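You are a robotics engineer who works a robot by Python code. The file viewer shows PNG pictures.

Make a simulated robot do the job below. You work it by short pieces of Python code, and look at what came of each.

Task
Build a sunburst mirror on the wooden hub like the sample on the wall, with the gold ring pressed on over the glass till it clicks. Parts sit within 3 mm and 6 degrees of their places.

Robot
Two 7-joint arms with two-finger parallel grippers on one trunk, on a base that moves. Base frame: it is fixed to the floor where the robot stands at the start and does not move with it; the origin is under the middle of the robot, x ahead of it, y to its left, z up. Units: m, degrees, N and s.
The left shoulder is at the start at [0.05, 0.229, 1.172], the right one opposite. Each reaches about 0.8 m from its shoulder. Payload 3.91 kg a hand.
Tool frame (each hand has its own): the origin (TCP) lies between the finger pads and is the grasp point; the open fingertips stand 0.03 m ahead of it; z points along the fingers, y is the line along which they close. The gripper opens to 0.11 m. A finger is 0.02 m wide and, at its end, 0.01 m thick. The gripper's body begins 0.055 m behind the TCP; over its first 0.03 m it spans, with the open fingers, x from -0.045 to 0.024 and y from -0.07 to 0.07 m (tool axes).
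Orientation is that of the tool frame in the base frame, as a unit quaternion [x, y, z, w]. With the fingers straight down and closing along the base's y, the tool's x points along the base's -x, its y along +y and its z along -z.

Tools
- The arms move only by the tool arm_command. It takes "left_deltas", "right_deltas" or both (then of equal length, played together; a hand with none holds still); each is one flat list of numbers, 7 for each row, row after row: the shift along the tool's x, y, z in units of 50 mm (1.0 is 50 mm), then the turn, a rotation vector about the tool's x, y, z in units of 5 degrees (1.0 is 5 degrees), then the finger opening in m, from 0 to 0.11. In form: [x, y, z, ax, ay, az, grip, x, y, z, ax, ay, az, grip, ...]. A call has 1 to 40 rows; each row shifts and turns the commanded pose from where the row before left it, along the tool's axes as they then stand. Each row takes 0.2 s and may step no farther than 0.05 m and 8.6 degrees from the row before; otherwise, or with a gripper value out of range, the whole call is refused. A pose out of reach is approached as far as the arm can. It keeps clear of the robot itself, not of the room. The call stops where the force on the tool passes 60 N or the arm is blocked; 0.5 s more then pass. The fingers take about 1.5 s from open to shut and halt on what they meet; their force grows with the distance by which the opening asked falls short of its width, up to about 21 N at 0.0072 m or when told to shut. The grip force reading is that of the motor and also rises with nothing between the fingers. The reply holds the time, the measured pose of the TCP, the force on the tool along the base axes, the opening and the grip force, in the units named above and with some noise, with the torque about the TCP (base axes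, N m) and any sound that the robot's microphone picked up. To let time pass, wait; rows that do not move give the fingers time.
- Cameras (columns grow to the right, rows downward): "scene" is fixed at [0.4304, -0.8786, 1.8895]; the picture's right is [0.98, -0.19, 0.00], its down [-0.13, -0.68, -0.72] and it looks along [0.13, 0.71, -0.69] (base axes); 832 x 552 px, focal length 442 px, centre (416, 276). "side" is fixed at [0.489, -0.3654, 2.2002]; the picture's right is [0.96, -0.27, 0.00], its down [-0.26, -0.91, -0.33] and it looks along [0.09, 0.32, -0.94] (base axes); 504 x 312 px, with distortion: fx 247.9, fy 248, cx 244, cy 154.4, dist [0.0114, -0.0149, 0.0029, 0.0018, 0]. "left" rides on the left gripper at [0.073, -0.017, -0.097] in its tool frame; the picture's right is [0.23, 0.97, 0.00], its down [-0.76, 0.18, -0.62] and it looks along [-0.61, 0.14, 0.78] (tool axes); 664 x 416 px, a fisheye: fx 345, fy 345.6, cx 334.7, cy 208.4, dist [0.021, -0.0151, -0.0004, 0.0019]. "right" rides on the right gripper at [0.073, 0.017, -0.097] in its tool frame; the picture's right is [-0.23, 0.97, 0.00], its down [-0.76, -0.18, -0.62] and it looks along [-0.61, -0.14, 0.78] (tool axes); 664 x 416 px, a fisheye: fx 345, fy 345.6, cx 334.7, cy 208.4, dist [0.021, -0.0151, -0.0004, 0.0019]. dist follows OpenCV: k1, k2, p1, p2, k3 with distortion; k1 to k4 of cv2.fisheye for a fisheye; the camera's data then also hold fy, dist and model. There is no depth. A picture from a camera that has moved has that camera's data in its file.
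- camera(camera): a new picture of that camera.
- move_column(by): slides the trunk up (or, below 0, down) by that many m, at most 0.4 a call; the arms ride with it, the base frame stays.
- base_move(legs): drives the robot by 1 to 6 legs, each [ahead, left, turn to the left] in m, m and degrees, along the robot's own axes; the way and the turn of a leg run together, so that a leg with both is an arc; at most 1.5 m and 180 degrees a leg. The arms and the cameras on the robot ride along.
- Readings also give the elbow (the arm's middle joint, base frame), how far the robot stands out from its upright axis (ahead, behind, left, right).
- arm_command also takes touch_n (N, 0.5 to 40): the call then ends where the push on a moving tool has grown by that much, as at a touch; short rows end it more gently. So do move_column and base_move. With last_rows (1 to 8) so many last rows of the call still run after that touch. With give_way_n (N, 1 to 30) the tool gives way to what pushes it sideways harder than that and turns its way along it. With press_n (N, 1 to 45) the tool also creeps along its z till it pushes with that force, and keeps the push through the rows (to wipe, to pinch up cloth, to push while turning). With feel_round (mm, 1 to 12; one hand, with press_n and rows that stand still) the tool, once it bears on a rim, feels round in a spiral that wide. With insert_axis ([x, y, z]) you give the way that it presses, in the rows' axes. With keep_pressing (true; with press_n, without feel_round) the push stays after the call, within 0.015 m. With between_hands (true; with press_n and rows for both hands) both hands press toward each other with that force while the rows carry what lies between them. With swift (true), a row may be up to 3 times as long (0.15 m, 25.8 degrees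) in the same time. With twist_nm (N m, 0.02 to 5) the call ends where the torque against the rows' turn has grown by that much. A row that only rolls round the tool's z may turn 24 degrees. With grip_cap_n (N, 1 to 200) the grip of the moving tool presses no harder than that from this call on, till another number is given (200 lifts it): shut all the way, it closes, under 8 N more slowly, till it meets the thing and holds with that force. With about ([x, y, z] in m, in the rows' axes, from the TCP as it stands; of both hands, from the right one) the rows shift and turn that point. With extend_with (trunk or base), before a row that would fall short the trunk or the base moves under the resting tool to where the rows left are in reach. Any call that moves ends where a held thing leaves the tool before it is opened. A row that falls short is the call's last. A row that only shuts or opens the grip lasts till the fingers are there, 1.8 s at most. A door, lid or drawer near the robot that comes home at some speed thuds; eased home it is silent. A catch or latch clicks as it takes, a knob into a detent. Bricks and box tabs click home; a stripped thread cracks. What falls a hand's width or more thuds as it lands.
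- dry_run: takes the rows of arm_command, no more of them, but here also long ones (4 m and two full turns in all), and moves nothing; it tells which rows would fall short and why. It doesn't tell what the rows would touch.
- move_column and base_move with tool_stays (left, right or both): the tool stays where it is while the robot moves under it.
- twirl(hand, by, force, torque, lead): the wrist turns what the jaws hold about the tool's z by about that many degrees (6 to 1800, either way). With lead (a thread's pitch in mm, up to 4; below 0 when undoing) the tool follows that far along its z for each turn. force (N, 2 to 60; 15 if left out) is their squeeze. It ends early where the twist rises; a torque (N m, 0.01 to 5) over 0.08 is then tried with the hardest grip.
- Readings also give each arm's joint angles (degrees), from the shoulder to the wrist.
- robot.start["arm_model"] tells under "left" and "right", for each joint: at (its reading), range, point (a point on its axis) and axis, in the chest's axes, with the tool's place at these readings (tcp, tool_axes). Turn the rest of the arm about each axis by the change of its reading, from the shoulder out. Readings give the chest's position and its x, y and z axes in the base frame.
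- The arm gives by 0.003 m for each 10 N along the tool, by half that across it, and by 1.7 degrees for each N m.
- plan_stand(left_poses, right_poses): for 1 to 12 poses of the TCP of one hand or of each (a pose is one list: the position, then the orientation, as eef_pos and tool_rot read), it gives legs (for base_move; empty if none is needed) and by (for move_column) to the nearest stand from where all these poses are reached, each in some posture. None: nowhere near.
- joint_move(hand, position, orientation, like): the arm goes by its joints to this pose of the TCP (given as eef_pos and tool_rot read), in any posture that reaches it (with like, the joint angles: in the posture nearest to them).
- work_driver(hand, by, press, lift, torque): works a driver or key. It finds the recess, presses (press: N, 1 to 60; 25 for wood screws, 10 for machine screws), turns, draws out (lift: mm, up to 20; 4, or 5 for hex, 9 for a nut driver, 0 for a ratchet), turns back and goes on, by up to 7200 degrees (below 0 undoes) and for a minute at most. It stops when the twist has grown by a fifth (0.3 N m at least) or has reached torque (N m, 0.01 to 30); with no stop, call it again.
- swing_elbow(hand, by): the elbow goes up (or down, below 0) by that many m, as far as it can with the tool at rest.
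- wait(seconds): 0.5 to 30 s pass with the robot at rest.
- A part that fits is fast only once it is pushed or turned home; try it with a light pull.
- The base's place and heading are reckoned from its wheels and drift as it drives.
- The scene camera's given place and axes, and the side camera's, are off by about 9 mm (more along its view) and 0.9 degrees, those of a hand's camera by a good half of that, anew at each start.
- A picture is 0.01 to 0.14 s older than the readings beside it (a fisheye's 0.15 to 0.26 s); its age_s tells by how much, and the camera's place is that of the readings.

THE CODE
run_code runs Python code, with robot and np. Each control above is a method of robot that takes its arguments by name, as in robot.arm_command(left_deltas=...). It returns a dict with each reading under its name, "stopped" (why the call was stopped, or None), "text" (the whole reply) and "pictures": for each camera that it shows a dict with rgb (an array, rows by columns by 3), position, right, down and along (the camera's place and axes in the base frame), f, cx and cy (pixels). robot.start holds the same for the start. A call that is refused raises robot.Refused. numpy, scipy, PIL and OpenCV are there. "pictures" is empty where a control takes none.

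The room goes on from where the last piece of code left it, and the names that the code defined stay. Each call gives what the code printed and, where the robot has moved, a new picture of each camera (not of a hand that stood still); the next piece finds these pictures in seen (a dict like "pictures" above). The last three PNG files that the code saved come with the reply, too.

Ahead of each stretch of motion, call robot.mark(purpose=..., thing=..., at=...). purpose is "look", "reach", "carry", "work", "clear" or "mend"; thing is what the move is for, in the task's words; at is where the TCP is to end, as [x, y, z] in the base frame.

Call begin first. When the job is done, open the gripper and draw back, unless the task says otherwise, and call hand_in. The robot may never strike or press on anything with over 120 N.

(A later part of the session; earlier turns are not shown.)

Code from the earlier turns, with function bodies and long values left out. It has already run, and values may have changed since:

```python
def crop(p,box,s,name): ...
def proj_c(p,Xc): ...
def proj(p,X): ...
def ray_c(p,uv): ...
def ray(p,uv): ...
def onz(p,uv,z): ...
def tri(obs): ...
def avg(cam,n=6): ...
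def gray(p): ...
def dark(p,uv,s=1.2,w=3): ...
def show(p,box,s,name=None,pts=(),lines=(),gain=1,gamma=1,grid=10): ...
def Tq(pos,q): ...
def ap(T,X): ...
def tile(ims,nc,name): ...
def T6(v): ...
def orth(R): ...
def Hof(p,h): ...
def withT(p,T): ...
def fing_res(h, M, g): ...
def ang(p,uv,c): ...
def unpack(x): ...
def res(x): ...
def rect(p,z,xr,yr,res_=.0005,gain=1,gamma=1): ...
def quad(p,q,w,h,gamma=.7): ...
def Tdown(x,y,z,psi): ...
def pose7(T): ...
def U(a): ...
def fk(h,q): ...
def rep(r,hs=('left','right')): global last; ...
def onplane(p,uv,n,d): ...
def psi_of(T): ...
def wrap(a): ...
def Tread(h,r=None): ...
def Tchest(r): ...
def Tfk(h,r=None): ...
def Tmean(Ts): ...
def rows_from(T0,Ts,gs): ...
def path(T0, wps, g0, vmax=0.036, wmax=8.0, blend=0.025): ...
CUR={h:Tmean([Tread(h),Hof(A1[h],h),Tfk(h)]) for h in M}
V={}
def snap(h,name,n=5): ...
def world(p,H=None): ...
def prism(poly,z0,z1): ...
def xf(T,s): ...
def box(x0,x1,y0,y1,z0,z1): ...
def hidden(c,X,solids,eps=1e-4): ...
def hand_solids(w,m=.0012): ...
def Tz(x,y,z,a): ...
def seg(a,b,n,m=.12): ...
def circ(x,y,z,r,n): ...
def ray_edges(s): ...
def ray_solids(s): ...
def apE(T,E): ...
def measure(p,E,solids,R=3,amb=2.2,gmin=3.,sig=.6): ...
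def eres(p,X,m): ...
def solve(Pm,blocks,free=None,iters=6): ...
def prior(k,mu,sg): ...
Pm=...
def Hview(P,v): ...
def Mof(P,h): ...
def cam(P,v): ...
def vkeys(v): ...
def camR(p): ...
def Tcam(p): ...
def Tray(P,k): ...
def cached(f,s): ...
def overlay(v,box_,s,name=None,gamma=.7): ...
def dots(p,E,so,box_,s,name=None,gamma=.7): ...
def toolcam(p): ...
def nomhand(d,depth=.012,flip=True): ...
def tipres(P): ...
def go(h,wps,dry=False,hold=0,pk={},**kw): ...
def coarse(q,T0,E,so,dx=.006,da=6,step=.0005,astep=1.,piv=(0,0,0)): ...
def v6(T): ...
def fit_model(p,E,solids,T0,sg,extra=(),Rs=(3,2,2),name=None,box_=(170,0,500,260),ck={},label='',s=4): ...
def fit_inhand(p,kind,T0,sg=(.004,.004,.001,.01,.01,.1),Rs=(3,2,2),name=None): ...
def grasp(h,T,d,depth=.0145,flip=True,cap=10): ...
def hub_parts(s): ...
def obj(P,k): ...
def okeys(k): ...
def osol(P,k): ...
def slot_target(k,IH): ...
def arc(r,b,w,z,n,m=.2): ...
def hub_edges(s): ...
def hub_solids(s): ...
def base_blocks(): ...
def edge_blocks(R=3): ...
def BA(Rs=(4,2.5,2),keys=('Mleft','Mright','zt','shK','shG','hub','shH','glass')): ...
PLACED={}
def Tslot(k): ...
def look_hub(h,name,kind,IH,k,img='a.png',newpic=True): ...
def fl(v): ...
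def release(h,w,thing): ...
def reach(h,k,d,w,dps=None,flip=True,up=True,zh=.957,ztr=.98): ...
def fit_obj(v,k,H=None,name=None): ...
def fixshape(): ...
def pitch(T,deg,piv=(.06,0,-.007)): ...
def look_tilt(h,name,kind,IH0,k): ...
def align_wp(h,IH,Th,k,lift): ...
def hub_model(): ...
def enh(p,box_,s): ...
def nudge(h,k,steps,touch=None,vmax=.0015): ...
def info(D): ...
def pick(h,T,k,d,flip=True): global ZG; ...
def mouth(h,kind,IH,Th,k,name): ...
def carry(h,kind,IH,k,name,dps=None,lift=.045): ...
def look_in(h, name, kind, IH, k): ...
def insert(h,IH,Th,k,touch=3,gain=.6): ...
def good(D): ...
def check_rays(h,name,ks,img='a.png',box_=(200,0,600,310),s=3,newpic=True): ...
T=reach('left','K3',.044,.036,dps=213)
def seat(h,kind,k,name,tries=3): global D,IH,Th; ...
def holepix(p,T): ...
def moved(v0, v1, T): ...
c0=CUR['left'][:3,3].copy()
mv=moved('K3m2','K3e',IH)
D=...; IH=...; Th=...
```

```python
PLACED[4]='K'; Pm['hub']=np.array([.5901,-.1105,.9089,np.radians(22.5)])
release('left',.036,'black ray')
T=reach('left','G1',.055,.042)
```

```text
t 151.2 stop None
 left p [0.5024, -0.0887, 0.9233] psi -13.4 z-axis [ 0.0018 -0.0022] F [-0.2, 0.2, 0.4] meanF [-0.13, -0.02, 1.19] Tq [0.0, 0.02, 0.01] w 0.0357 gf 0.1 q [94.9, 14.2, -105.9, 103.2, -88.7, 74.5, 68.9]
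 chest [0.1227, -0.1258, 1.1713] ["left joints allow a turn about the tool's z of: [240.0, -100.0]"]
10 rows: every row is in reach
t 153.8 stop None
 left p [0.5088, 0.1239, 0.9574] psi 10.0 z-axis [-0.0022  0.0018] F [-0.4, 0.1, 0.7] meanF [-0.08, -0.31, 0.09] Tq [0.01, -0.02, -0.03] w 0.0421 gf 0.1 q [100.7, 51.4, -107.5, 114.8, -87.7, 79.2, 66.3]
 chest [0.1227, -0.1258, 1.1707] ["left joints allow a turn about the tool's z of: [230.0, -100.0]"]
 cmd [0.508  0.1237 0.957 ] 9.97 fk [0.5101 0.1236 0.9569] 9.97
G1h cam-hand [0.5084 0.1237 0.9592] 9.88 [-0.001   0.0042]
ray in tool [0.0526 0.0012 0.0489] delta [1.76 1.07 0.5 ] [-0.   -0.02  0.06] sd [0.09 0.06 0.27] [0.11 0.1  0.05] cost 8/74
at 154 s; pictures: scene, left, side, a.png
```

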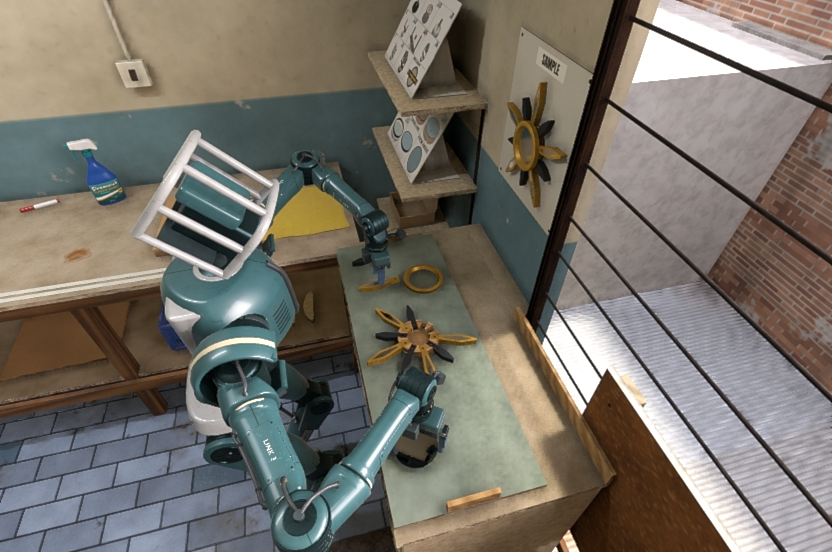

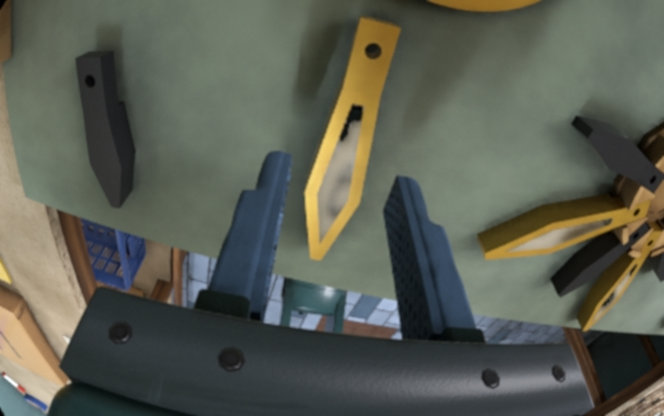

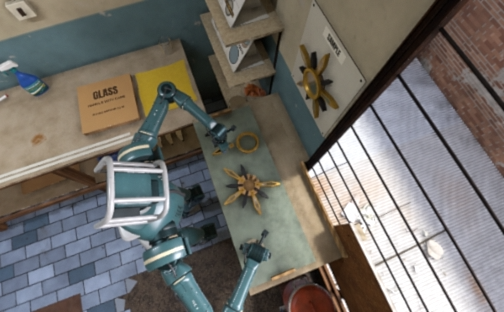

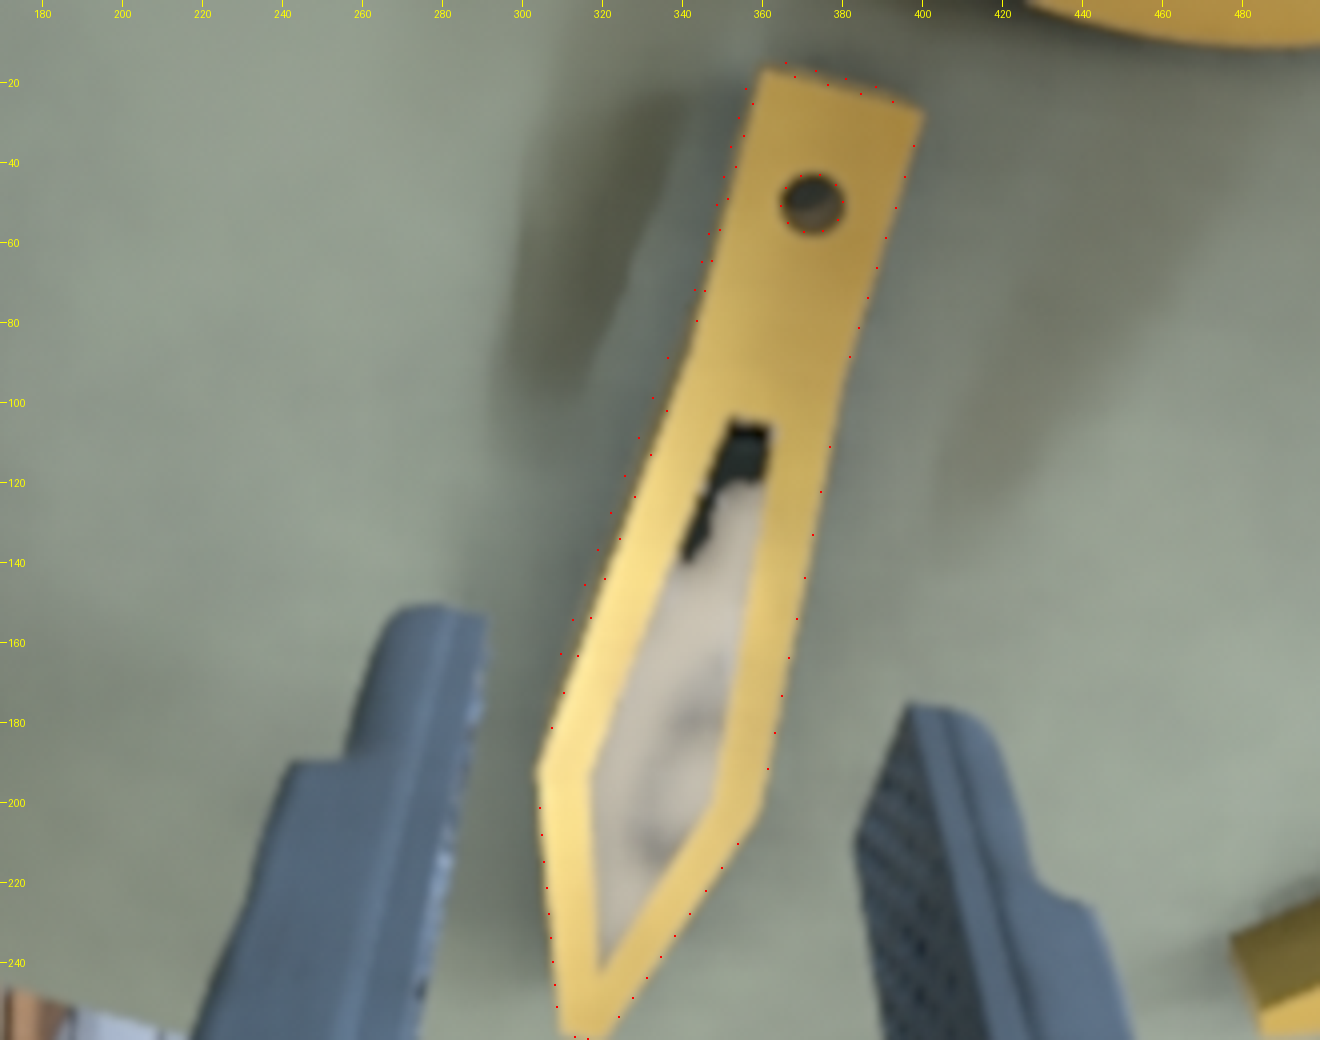

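```python
def good(D,tol=.00042):
    a=ap(D,[.011,0,-.0118]);b=ap(D,[-.012,0,-.0118]);c=ap(D,[0,0,-.0118])
    return abs(a[1])<tol and abs(b[1])<tol+.0002 and -.0012<c[0]<.0007
def seat(h,kind,k,name):
    global IH,Th,D
    def step(lift,gn):
        tp,dps=align_wp(h,IH,Th,k,lift); c0=CUR[h][:3,3]; tp[:2]=c0[:2]+gn*(tp[:2]-c0[:2])
        return go(h,[(tp[0],tp[1],tp[2],dps*gn,0)],hold=2,pk=dict(vmax=.006))
    assert np.abs(D[:2,3]).max()<.006 and .018<D[2,3]<.029
    step(.018,.8); v=name+'m0'; IH,Th,D=look_hub(h,v,kind,IH,k); info(D)
    if not good(D,.0003):
        step(.016,.55); v=name+'m1'; IH,Th,D=look_hub(h,v,kind,IH,k); info(D)
    assert good(D,.0005)
    step(.0128,.4); IH,Th,D=look_in(h,name+'e',kind,IH,k); mv=moved(v,name+'e',IH); print('hole moved px',mv); assert abs(mv[1])<1.5
    dx=.6*(-.3-D[0,3]*1000); dy=-.5*D[1,3]*1000
    r=nudge(h,k,[(dx,dy,-1),(dx,dy,-D[2,3]*1000-.9)],touch=3,vmax=.004)
    IH,Th,D=look_in(h,name+'i',kind,IH,k); print('hole moved px',moved(v,name+'i',IH))
IH=pick('left',T,'G1',.055)
IH,Th,D=carry('left','G',IH,1,'G1p')
seat('left','G',1,'G1')
```

```text
correction [-0.0021 -0.0016 -0.0334] 0.10075416898089884
t 156.9 stop None
 left p [0.5081, 0.1204, 0.9241] psi 10.0 z-axis [-0.0043  0.0036] F [0.4, -0.5, -0.4] meanF [0.08, 0.0, 0.2] Tq [-0.01, 0.03, 0.02] w 0.0253 gf 9.6 q [97.9, 50.2, -110.6, 114.1, -91.3, 74.9, 67.4]
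 chest [0.1219, -0.1257, 1.1718] ["left joints allow a turn about the tool's z of: [240.0, -100.0]"]
 cmd [0.5058 0.1221 0.9236] 10.07090145882516 fk [0.5088 0.1215 0.9245]
G1g cam-hand [0.508  0.122  0.9239] 9.97 [-0.0005  0.0044]
ray in tool [ 0.0538 -0.0004  0.015 ] delta [ 1.22 -0.37  0.49] [-0.06 -0.09  0.49] sd [0.07 0.05 0.28] [0.15 0.13 0.07] cost 17/70
22 rows: every row is in reach
t 161.9 stop None
 left p [0.6442, -0.0269, 0.9481] psi -121.7 z-axis [-0.0027  0.0008] F [-0.2, -0.2, -0.4] meanF [0.26, -0.29, -0.42] Tq [0.01, 0.0, 0.0] w 0.0252 gf 9.9 q [92.6, 14.2, -100.5, 72.7, -84.6, 81.5, -69.7]
 chest [0.1219, -0.1257, 1.1721] ["left joints allow a turn about the tool's z of: [100.0, -240.0]"]
 cmd [ 0.6419 -0.0262  0.9483] -121.99 fk [ 0.6442 -0.0266  0.9491] -121.74
G1p cam-hand [ 0.6445 -0.0266  0.9497] -121.68 [-0.0015 -0.0007]
ray in tool [ 0.0538 -0.0004  0.015 ] delta [-0.06 -0.01  0.03] [ 0.03 -0.09 -0.02] sd [0.07 0.07 0.32] [0.19 0.17 0.08] cost 16/67
hub in tool [0.0988 0.0015 0.04  ] delta [1.08 0.07 0.1 ] [ 0.04 -0.    0.1 ] sd [0.05 0.06 0.15] [0.11 0.11 0.07] cost 19/84
hub world [ 0.5911 -0.11    0.909 ] 22.60  RAY IN SLOT mm [-0.11 -2.16 24.96] deg [ 0.05 -0.1   0.16]
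shift [-1.81  0.9  -6.96] -0.16
t 163.2 stop None
 left p [0.6434, -0.0245, 0.942] psi -122.3 z-axis [-0.001   0.0018] F [-0.6, -0.3, -1.4] meanF [-0.1, -0.1, -0.11] Tq [0.01, 0.0, -0.02] w 0.0252 gf 10.0 q [92.0, 14.5, -100.8, 73.0, -85.0, 80.8, -70.0]
 chest [0.1219, -0.1257, 1.1721] ["left joints allow a turn about the tool's z of: [100.0, -240.0]"]
 cmd [ 0.6404 -0.0255  0.9414] -122.12 fk [ 0.6433 -0.0251  0.9425] -122.08
G1m0 cam-hand [ 0.6428 -0.0248  0.9424] -122.26 [-0.0037  0.0001]
ray in tool [ 0.0538 -0.0004  0.015 ] delta [ 0.    0.03 -0.04] [ 0.05 -0.05 -0.05] sd [0.07 0.07 0.32] [0.2  0.17 0.08] cost 17/65
hub in tool [ 0.0993 -0.0005  0.033 ] delta [0.95 1.34 0.37] [ 0.03 -0.01 -0.04] sd [0.05 0.06 0.14] [0.11 0.11 0.07] cost 12/82
hub world [ 0.5905 -0.1089  0.9093] 22.46  RAY IN SLOT mm [ 0.41 -0.43 17.91] deg [ 0.15 -0.18 -0.29]
  hole bottom [ 0.44 -0.4   6.11] at lip [11.44 -0.46  6.15] butt [-11.56  -0.34   6.08] tip bottom [120.46  -1.     0.79]
shift [-0.97 -0.24 -1.91] 0.29
t 164.1 stop None
 left p [0.6416, -0.0254, 0.9403] psi -122.1 z-axis [-0.0027  0.0008] F [-1.0, -0.2, 0.1] meanF [0.34, -0.04, 0.13] Tq [0.01, 0.0, -0.01] w 0.0252 gf 9.7 q [91.8, 14.5, -100.9, 73.3, -85.2, 80.6, -69.7]
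 chest [0.1219, -0.1257, 1.1721] ["left joints allow a turn about the tool's z of: [100.0, -240.0]"]
 cmd [ 0.6399 -0.0256  0.9395] -121.96 fk [ 0.6419 -0.026   0.9401] -122.11
G1m1 cam-hand [ 0.6411 -0.0259  0.94  ] -122.09 [-0.0039 -0.0004]
ray in tool [ 0.0538 -0.0004  0.0149] delta [ 0.   -0.04  0.08] [-0.01  0.04  0.05] sd [0.07 0.07 0.32] [0.19 0.17 0.08] cost 15/66
hub in tool [ 0.098  -0.0013  0.0306] delta [0.62 0.97 0.75] [0.07 0.03 0.08] sd [0.05 0.06 0.13] [0.11 0.1  0.07] cost 13/85
hub world [ 0.5903 -0.1094  0.9096] 22.58  RAY IN SLOT mm [-0.89  0.39 15.61] deg [ 0.11 -0.08 -0.2 ]
  hole bottom [-0.87  0.41  3.81] at lip [10.13  0.37  3.83] butt [-12.87   0.46   3.8 ] tip bottom [119.14  -0.    -1.72]
shift [ 0.48  0.4  -2.81] 0.20
t 165.0 stop None
 left p [0.6419, -0.0256, 0.9377] psi -122.2 z-axis [-0.001   0.0018] F [-1.2, 0.2, 0.1] meanF [0.17, -0.22, -0.49] Tq [0.01, -0.04, 0.01] w 0.0252 gf 10.2 q [91.6, 14.4, -101.0, 73.2, -85.3, 80.4, -69.7]
 chest [0.1219, -0.1258, 1.1721] ["left joints allow a turn about the tool's z of: [100.0, -240.0]"]
 cmd [ 0.6401 -0.0255  0.9366] -121.88 fk [ 0.6419 -0.0266  0.938 ] -122.13
G1e cam-hand [ 0.6425 -0.0263  0.9384] -122.17 [-0.0025 -0.0001]
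hub in tool [ 0.0981 -0.0013  0.0284] delta [1.19 0.5  0.75] [ 0.05 -0.02  0.05] sd [0.05 0.06 0.13] [0.11 0.1  0.07] cost 11/79
hub world [ 0.591  -0.1096  0.9097] 22.55 ray if unmoved in fingers [-0.84  0.29 13.44]
hole moved px [-0.      0.0393]
t 166.8 stop None
 left p [0.643, -0.0242, 0.9221] psi -122.2 z-axis [0.0008 0.0027] F [0.1, 0.0, 3.1] meanF [-0.3, 0.13, 2.14] Tq [0.06, -0.01, 0.0] w 0.0252 gf 10.2 q [90.3, 14.3, -101.6, 72.7, -86.3, 79.2, -70.0]
 chest [0.1217, -0.1258, 1.1721] ["left joints allow a turn about the tool's z of: [100.0, -240.0]"]
 cmd [ 0.6404 -0.0253  0.9223] -121.88 fk [ 0.6425 -0.0249  0.9244] -122.20
G1i cam-hand [ 0.6419 -0.0248  0.9249] -122.15 [0.0003 0.0002]
hub in tool [ 0.0993 -0.0013  0.0145] delta [ 1.    0.92 -0.09] [ 0.05 -0.03  0.1 ] sd [0.04 0.05 0.1 ] [0.1  0.1  0.06] cost 33/117
hub world [ 0.5907 -0.1093  0.9088] 22.60 ray if unmoved in fingers [ 0.4   0.3  -0.37]
hole moved px [-0.2321  0.0545]
at 167 s; pictures: scene, left, side, a.png
```

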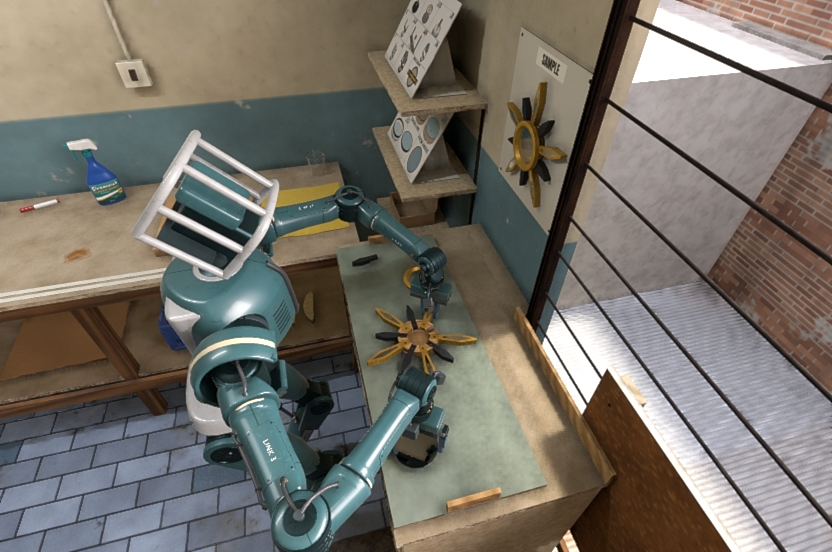

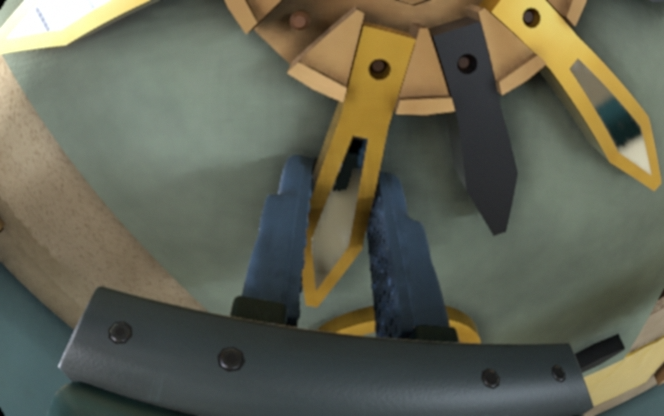

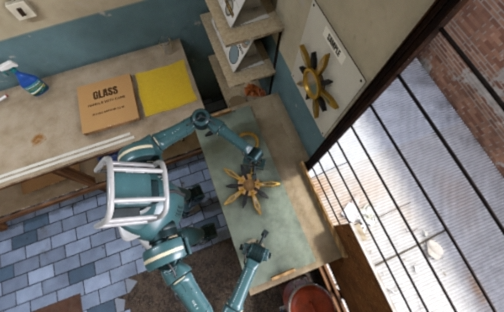

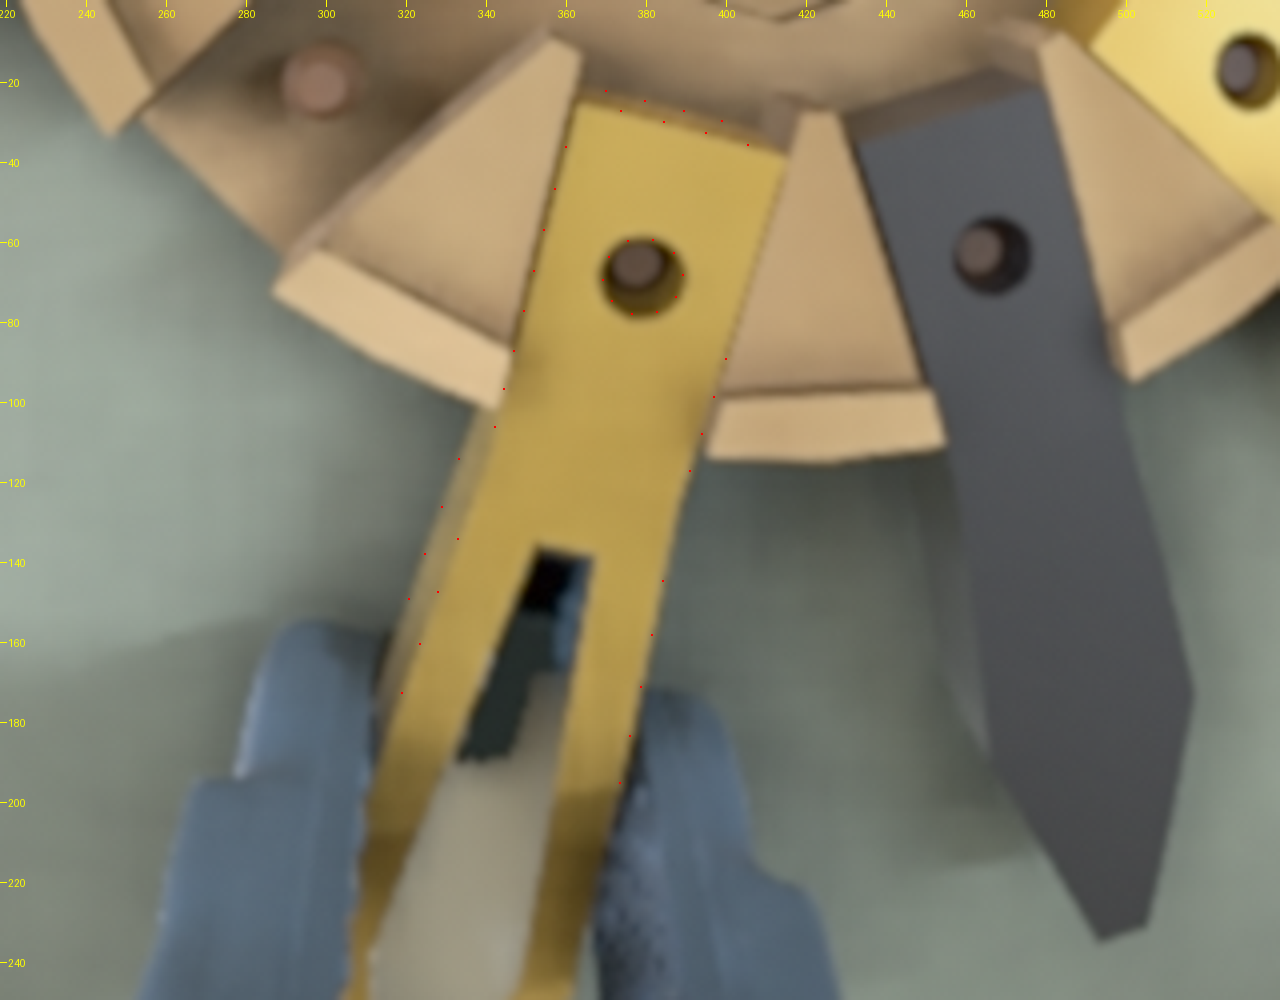

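```python
PLACED[1]='G'; Pm['hub']=np.array([.5904,-.11,.9089,np.radians(22.55)])
release('left',.04,'gold ray')
T=reach('left','K2',.044,.04,dps=135)
```

```text
t 167.4 stop None
 left p [0.6426, -0.0254, 0.9227] psi -121.7 z-axis [0.0008 0.0027] F [-0.1, 0.1, 0.7] meanF [-0.12, 0.22, 1.08] Tq [-0.03, 0.02, -0.01] w 0.0397 gf 0.0 q [90.2, 14.3, -101.7, 72.7, -86.3, 79.1, -69.4]
 chest [0.1219, -0.1258, 1.172] ["left joints allow a turn about the tool's z of: [100.0, -240.0]"]
21 rows: every row is in reach
t 172.1 stop None
 left p [0.4673, 0.2429, 0.9558] psi 13.1 z-axis [0.0018 0.0022] F [0.0, 0.4, -0.1] meanF [0.19, 0.25, -0.41] Tq [-0.04, -0.01, -0.01] w 0.0397 gf 0.1 q [101.0, 74.2, -107.5, 118.3, -90.8, 82.6, 50.9]
 chest [0.1222, -0.1259, 1.1729] ["left joints allow a turn about the tool's z of: [220.0, -120.0]"]
 cmd [0.4655 0.2439 0.957 ] 13.22 fk [0.4676 0.2427 0.9573] 13.02
K2h cam-hand [0.468  0.2427 0.9586] 13.04 [0.0014 0.0047]
ray in tool [0.0412 0.0005 0.0484] delta [ 0.86  1.93 -0.09] [0.   0.01 0.15] sd [0.19 0.1  0.37] [0.11 0.11 0.12] cost 4/76
at 172 s; pictures: scene, left, side, a.png
```

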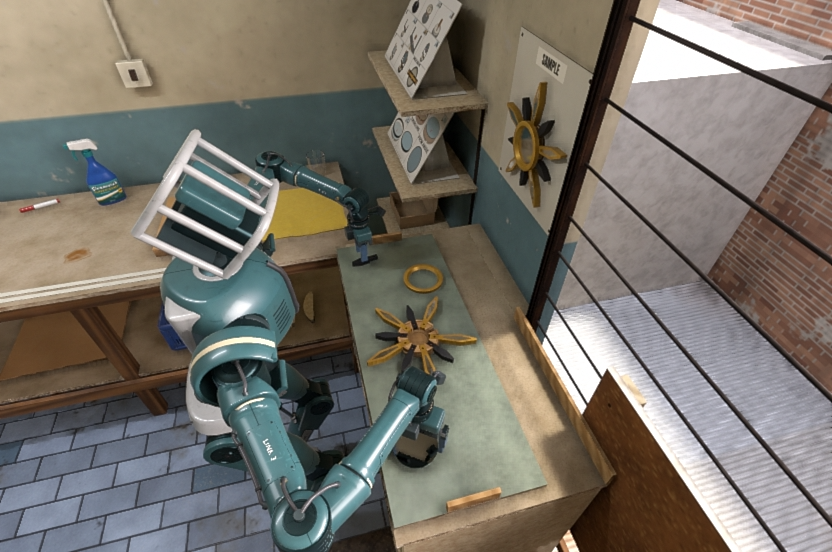

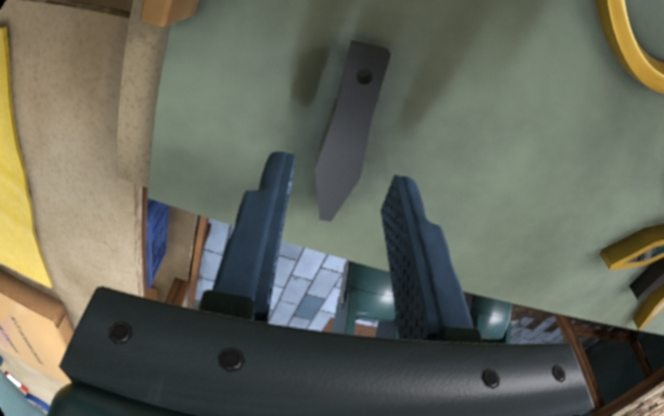

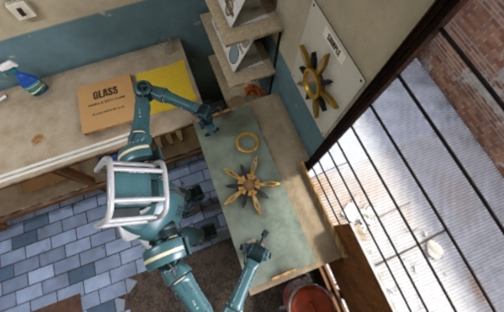

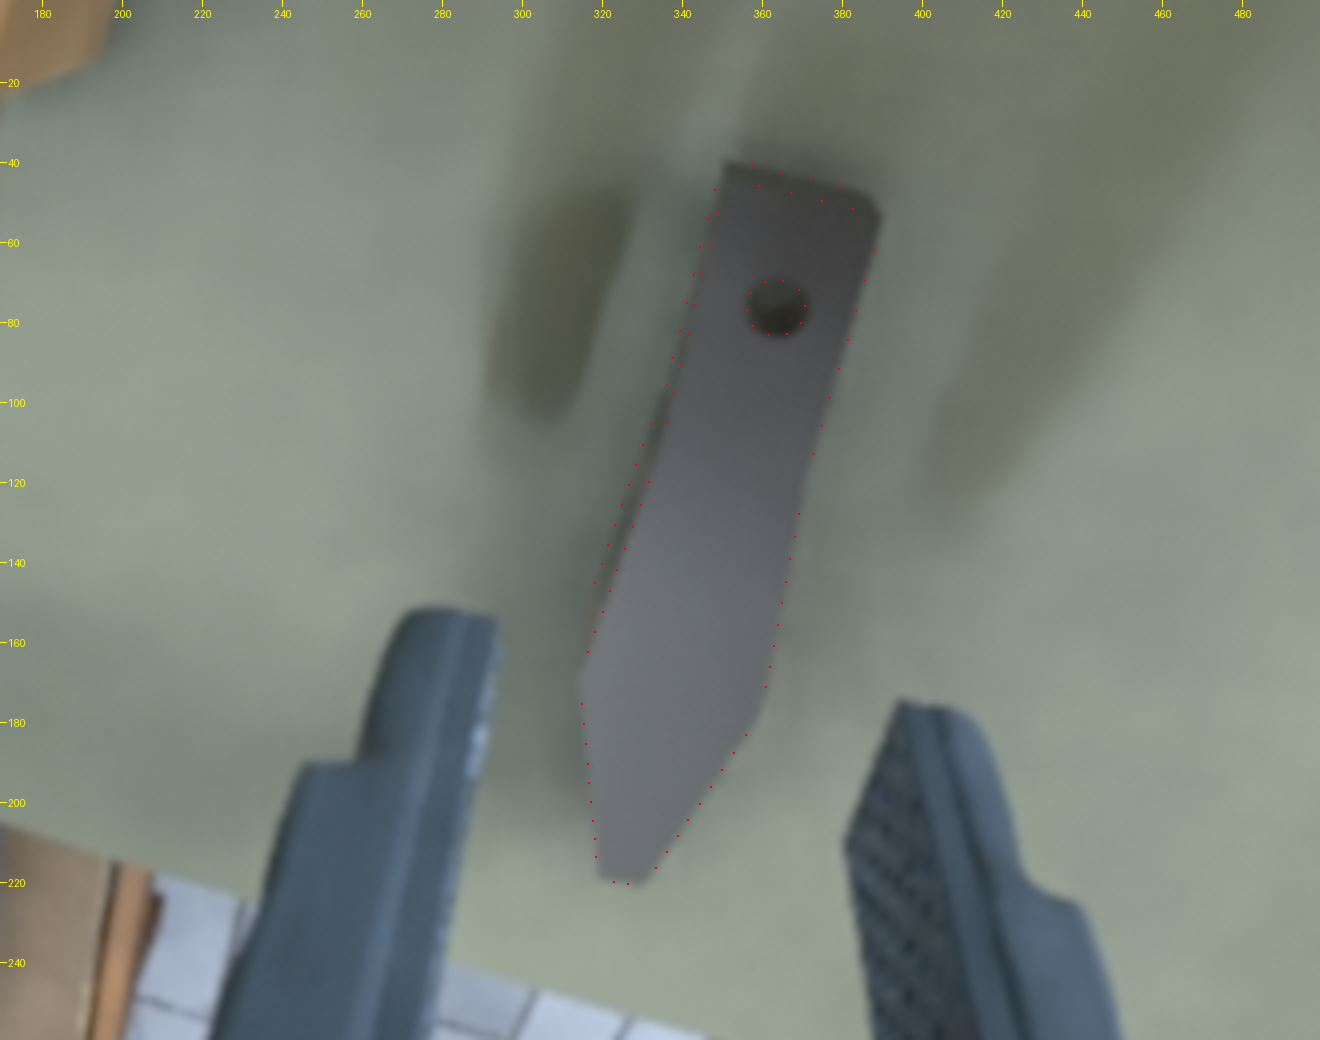

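```python
_st=slot_target
def slot_target(k,IH): return Tz(-.0018,.0004,0,0)@_st(k,IH)
IH=pick('left',T,'K2',.044)
IH,Th,D=carry('left','K',IH,0,'K2p',dps=-171)
seat('left','K',0,'K2')
```

```text
correction [-0.0025 -0.0013 -0.0328] 0.2971379584962506
t 175.2 stop None
 left p [0.465, 0.2418, 0.9244] psi 13.6 z-axis [0.0015 0.0042] F [1.3, -0.4, -0.1] meanF [-0.16, 0.07, -0.24] Tq [-0.01, 0.03, 0.01] w 0.0211 gf 9.9 q [99.5, 73.4, -112.1, 118.0, -94.0, 77.4, 52.2]
 chest [0.1222, -0.1258, 1.1728] ["left joints allow a turn about the tool's z of: [220.0, -120.0]"]
 cmd [0.463  0.2426 0.9242] 13.515968828055808 fk [0.4656 0.2419 0.9256]
K2g cam-hand [0.4651 0.241  0.9258] 13.48 [0.0014 0.0044]
ray in tool [ 0.0441 -0.0002  0.0157] delta [-0.08 -0.25 -0.18] [-0.03 -0.    0.35] sd [0.21 0.09 0.35] [0.17 0.16 0.12] cost 4/51
27 rows: every row is in reach
t 181.1 stop None
 left p [0.6726, -0.0751, 0.95] psi -157.6 z-axis [0.0016 0.0024] F [-0.4, -0.4, -0.5] meanF [0.27, -0.05, -0.62] Tq [-0.01, -0.02, -0.03] w 0.0209 gf 10.1 q [90.5, 2.3, -98.6, 56.3, -84.9, 83.1, -109.8]
 chest [0.1218, -0.1255, 1.173] ["left joints allow a turn about the tool's z of: [60.0, -280.0]"]
 cmd [ 0.671  -0.0754  0.949 ] -157.80 fk [ 0.6732 -0.0757  0.9488] -157.64
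K2p cam-hand [ 0.6728 -0.0759  0.9497] -157.62 [-0.001   0.0016]
ray in tool [ 0.0439 -0.0001  0.0161] delta [ 0.15  0.13 -0.4 ] [-0.12 -0.08 -0.12] sd [0.17 0.08 0.42] [0.21 0.26 0.11] cost 11/59
hub in tool [ 0.0883 -0.0002  0.04  ] delta [0.95 0.4  0.91] [ 0.01 -0.    0.08] sd [0.06 0.06 0.14] [0.11 0.11 0.07] cost 14/84
hub world [ 0.5911 -0.1093  0.9098] 22.63  RAY IN SLOT mm [-0.72 -0.13 23.92] deg [-0.07 -0.14 -0.02]
shift [ 0.34  0.29 -5.92] 0.02
t 182.2 stop None
 left p [0.6746, -0.0766, 0.9422] psi -157.6 z-axis [0.0012 0.0043] F [-0.2, -0.4, 0.2] meanF [-0.43, 0.45, -0.03] Tq [0.0, 0.01, 0.0] w 0.0209 gf 10.1 q [89.9, 2.1, -98.9, 56.0, -85.2, 82.6, -109.8]
 chest [0.1218, -0.1256, 1.173] ["left joints allow a turn about the tool's z of: [60.0, -280.0]"]
 cmd [ 0.6712 -0.0752  0.9431] -157.79 fk [ 0.6732 -0.0762  0.9423] -157.59
K2m0 cam-hand [ 0.673  -0.076   0.9441] -157.65 [-0.0003  0.0009]
ray in tool [ 0.0439 -0.      0.0162] delta [ 0.07  0.07 -0.13] [ 0.   -0.07 -0.05] sd [0.18 0.09 0.44] [0.21 0.27 0.12] cost 9/58
hub in tool [0.0889 0.0001 0.0335] delta [ 1.12 -0.38  0.68] [ 0.01 -0.01 -0.01] sd [0.06 0.05 0.12] [0.11 0.11 0.07] cost 14/85
hub world [ 0.5916 -0.1099  0.9096] 22.54  RAY IN SLOT mm [-0.11 -0.35 17.31] deg [-0.03 -0.22  0.01]
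  hole bottom [-0.07 -0.35  5.51] at lip [10.93 -0.35  5.55] butt [-12.06  -0.36   5.46] tip bottom [119.96  -0.34   0.27]
shift [-0.31  0.24 -1.31] -0.01
t 183.1 stop None
 left p [0.6735, -0.0761, 0.9416] psi -157.6 z-axis [0.0012 0.0043] F [-0.5, -1.0, -0.7] meanF [0.08, 0.41, 0.18] Tq [0.01, 0.0, -0.01] w 0.0209 gf 10.0 q [89.8, 2.1, -98.9, 56.0, -85.2, 82.5, -109.8]
 chest [0.1218, -0.1256, 1.173] ["left joints allow a turn about the tool's z of: [60.0, -280.0]"]
 cmd [ 0.6711 -0.0751  0.9418] -157.79 fk [ 0.673  -0.0765  0.9415] -157.59
K2m1 cam-hand [ 0.6734 -0.0752  0.9417] -157.59 [0.0005 0.0014]
ray in tool [ 0.0438 -0.      0.0163] delta [ 0.02  0.01 -0.06] [-0.01 -0.04 -0.  ] sd [0.18 0.09 0.44] [0.21 0.27 0.12] cost 9/60
hub in tool [0.089  0.0001 0.0325] delta [0.95 0.3  0.07] [ 0.01 -0.02 -0.  ] sd [0.06 0.05 0.12] [0.11 0.1  0.07] cost 14/88
hub world [ 0.5912 -0.1094  0.909 ] 22.55  RAY IN SLOT mm [-0.01 -0.3  16.31] deg [-0.04 -0.28  0.02]
  hole bottom [ 0.05 -0.31  4.52] at lip [11.05 -0.3   4.57] butt [-11.95  -0.31   4.46] tip bottom [120.07  -0.27  -0.6 ]
shift [-0.38  0.15 -3.51] -0.02
t 184.2 stop None
 left p [0.674, -0.0754, 0.9382] psi -157.6 z-axis [0.0012 0.0043] F [0.4, -0.7, -0.2] meanF [0.0, -0.22, -0.33] Tq [-0.01, 0.02, -0.03] w 0.0209 gf 9.9 q [89.5, 2.2, -99.1, 56.0, -85.4, 82.2, -109.9]
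 chest [0.1218, -0.1256, 1.173] ["left joints allow a turn about the tool's z of: [60.0, -280.0]"]
 cmd [ 0.6709 -0.075   0.9383] -157.80 fk [ 0.6731 -0.0752  0.9379] -157.62
K2e cam-hand [ 0.673  -0.0747  0.9401] -157.69 [-0.0002  0.0015]
hub in tool [ 0.0893 -0.0006  0.0293] delta [0.87 0.2  0.83] [ 0.01 -0.03 -0.06] sd [0.06 0.05 0.12] [0.11 0.11 0.08] cost 14/89
hub world [ 0.5911 -0.1095  0.9097] 22.49 ray if unmoved in fingers [ 0.35  0.42 13.04]
hole moved px [0.0245 0.1233]
t 186.1 stop stopped in row 7 (left hand): the force on the tool changed by as much as was asked; the commanded pose now lies on the row's line, as far along as the tool got
 left p [0.6717, -0.0753, 0.9257] psi -157.6 z-axis [0.0012 0.0043] F [0.5, 0.1, 0.6] meanF None Tq [-0.01, 0.0, 0.01] w 0.0209 gf 10.0 q [88.2, 2.0, -99.6, 55.5, -86.0, 81.1, -110.0]
 chest [0.1218, -0.1255, 1.173] ["left joints allow a turn about the tool's z of: [60.0, -280.0]", "stopped in row 7 (left hand): the force on the tool changed by as much as was asked; the commanded pose now lies on the row's line, as far along as the tool got"]
 cmd [ 0.6706 -0.0753  0.9243] -157.80 fk [ 0.6727 -0.0749  0.9246] -157.52
K2i cam-hand [ 0.6734 -0.0759  0.9275] -157.60 [0.0002 0.0015]
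hub in tool [ 0.0891 -0.0007  0.0161] delta [ 0.   -0.16  1.46] [ 0.08 -0.01  0.17] sd [0.05 0.05 0.09] [0.1  0.1  0.06] cost 24/115
hub world [ 0.5905 -0.1101  0.9104] 22.72 ray if unmoved in fingers [ 0.16  0.4  -0.12]
hole moved px [-0.0893  0.1077]
at 186 s; pictures: scene, left, side, a.png
```

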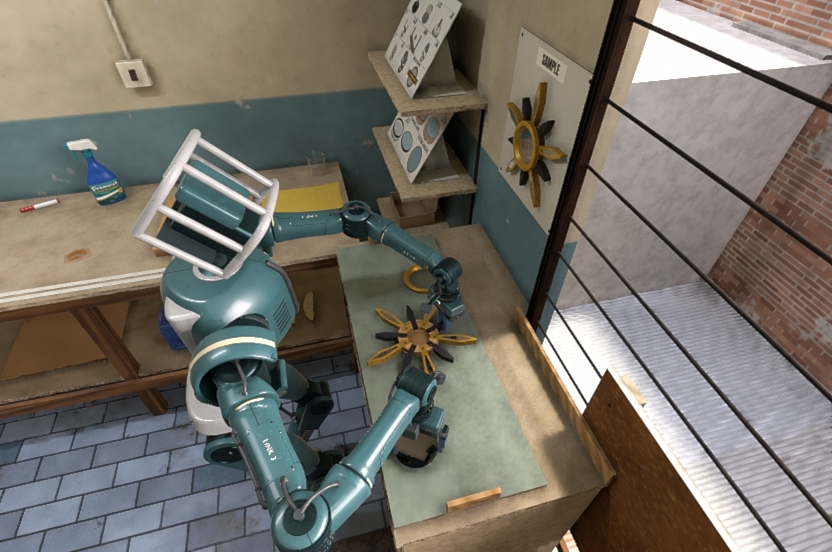

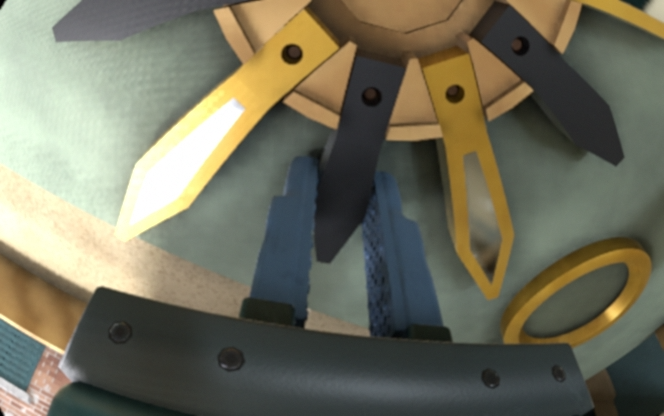

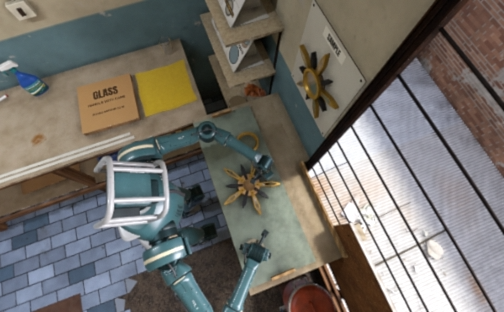

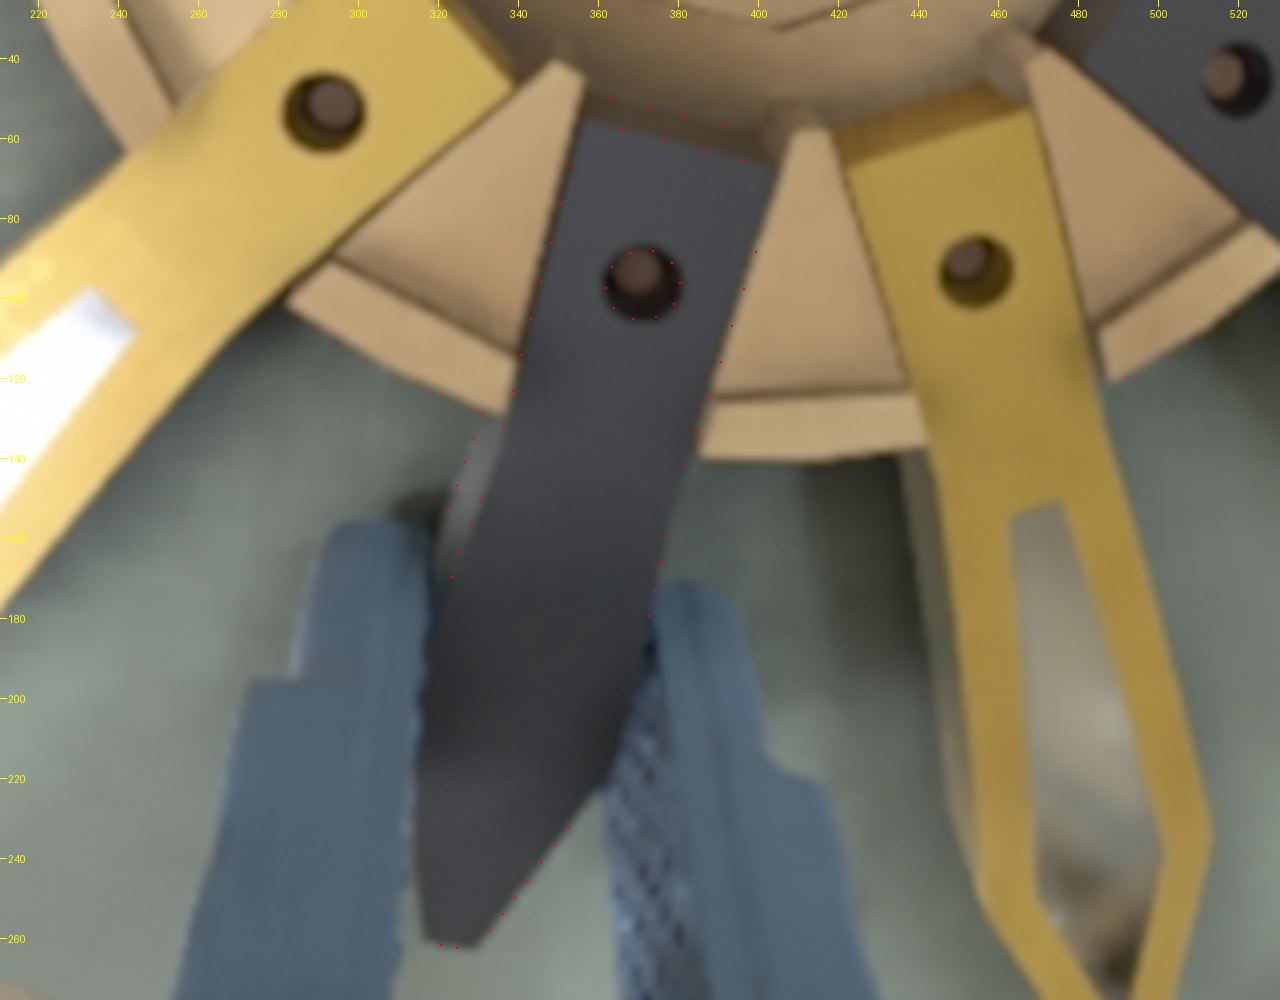

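```python
PLACED[0]='K'; slot_target=_st
release('left',.036,'black ray')
tile([show(V['K3h'],(80,150,260,320),4.5,gamma=.7),show(V['K3g'],(60,170,240,340),4.5,gamma=.7)],2,'a.png')
tile([show(V['K2i'],(490,225,664,355),4.5,gamma=.7),show(V['G3p'],(10,175,184,305),4.5,gamma=.7),show(V['left1'],(285,15,459,145),4.5,gamma=.7),show(V['left0'],(200,85,374,215),4.5,gamma=.7)],2,'b.png')
```

```text
t 186.6 stop None
 left p [0.6717, -0.0752, 0.9256] psi -157.6 z-axis [0.0012 0.0043] F [0.6, 0.1, -0.7] meanF [0.09, 0.16, 0.27] Tq [-0.05, 0.02, -0.04] w 0.0364 gf 0.0 q [88.2, 2.0, -99.6, 55.5, -86.0, 81.1, -110.0]
 chest [0.1218, -0.1256, 1.173] ["left joints allow a turn about the tool's z of: [60.0, -280.0]"]
at 187 s; pictures: scene, left, side, a.png, b.png
```

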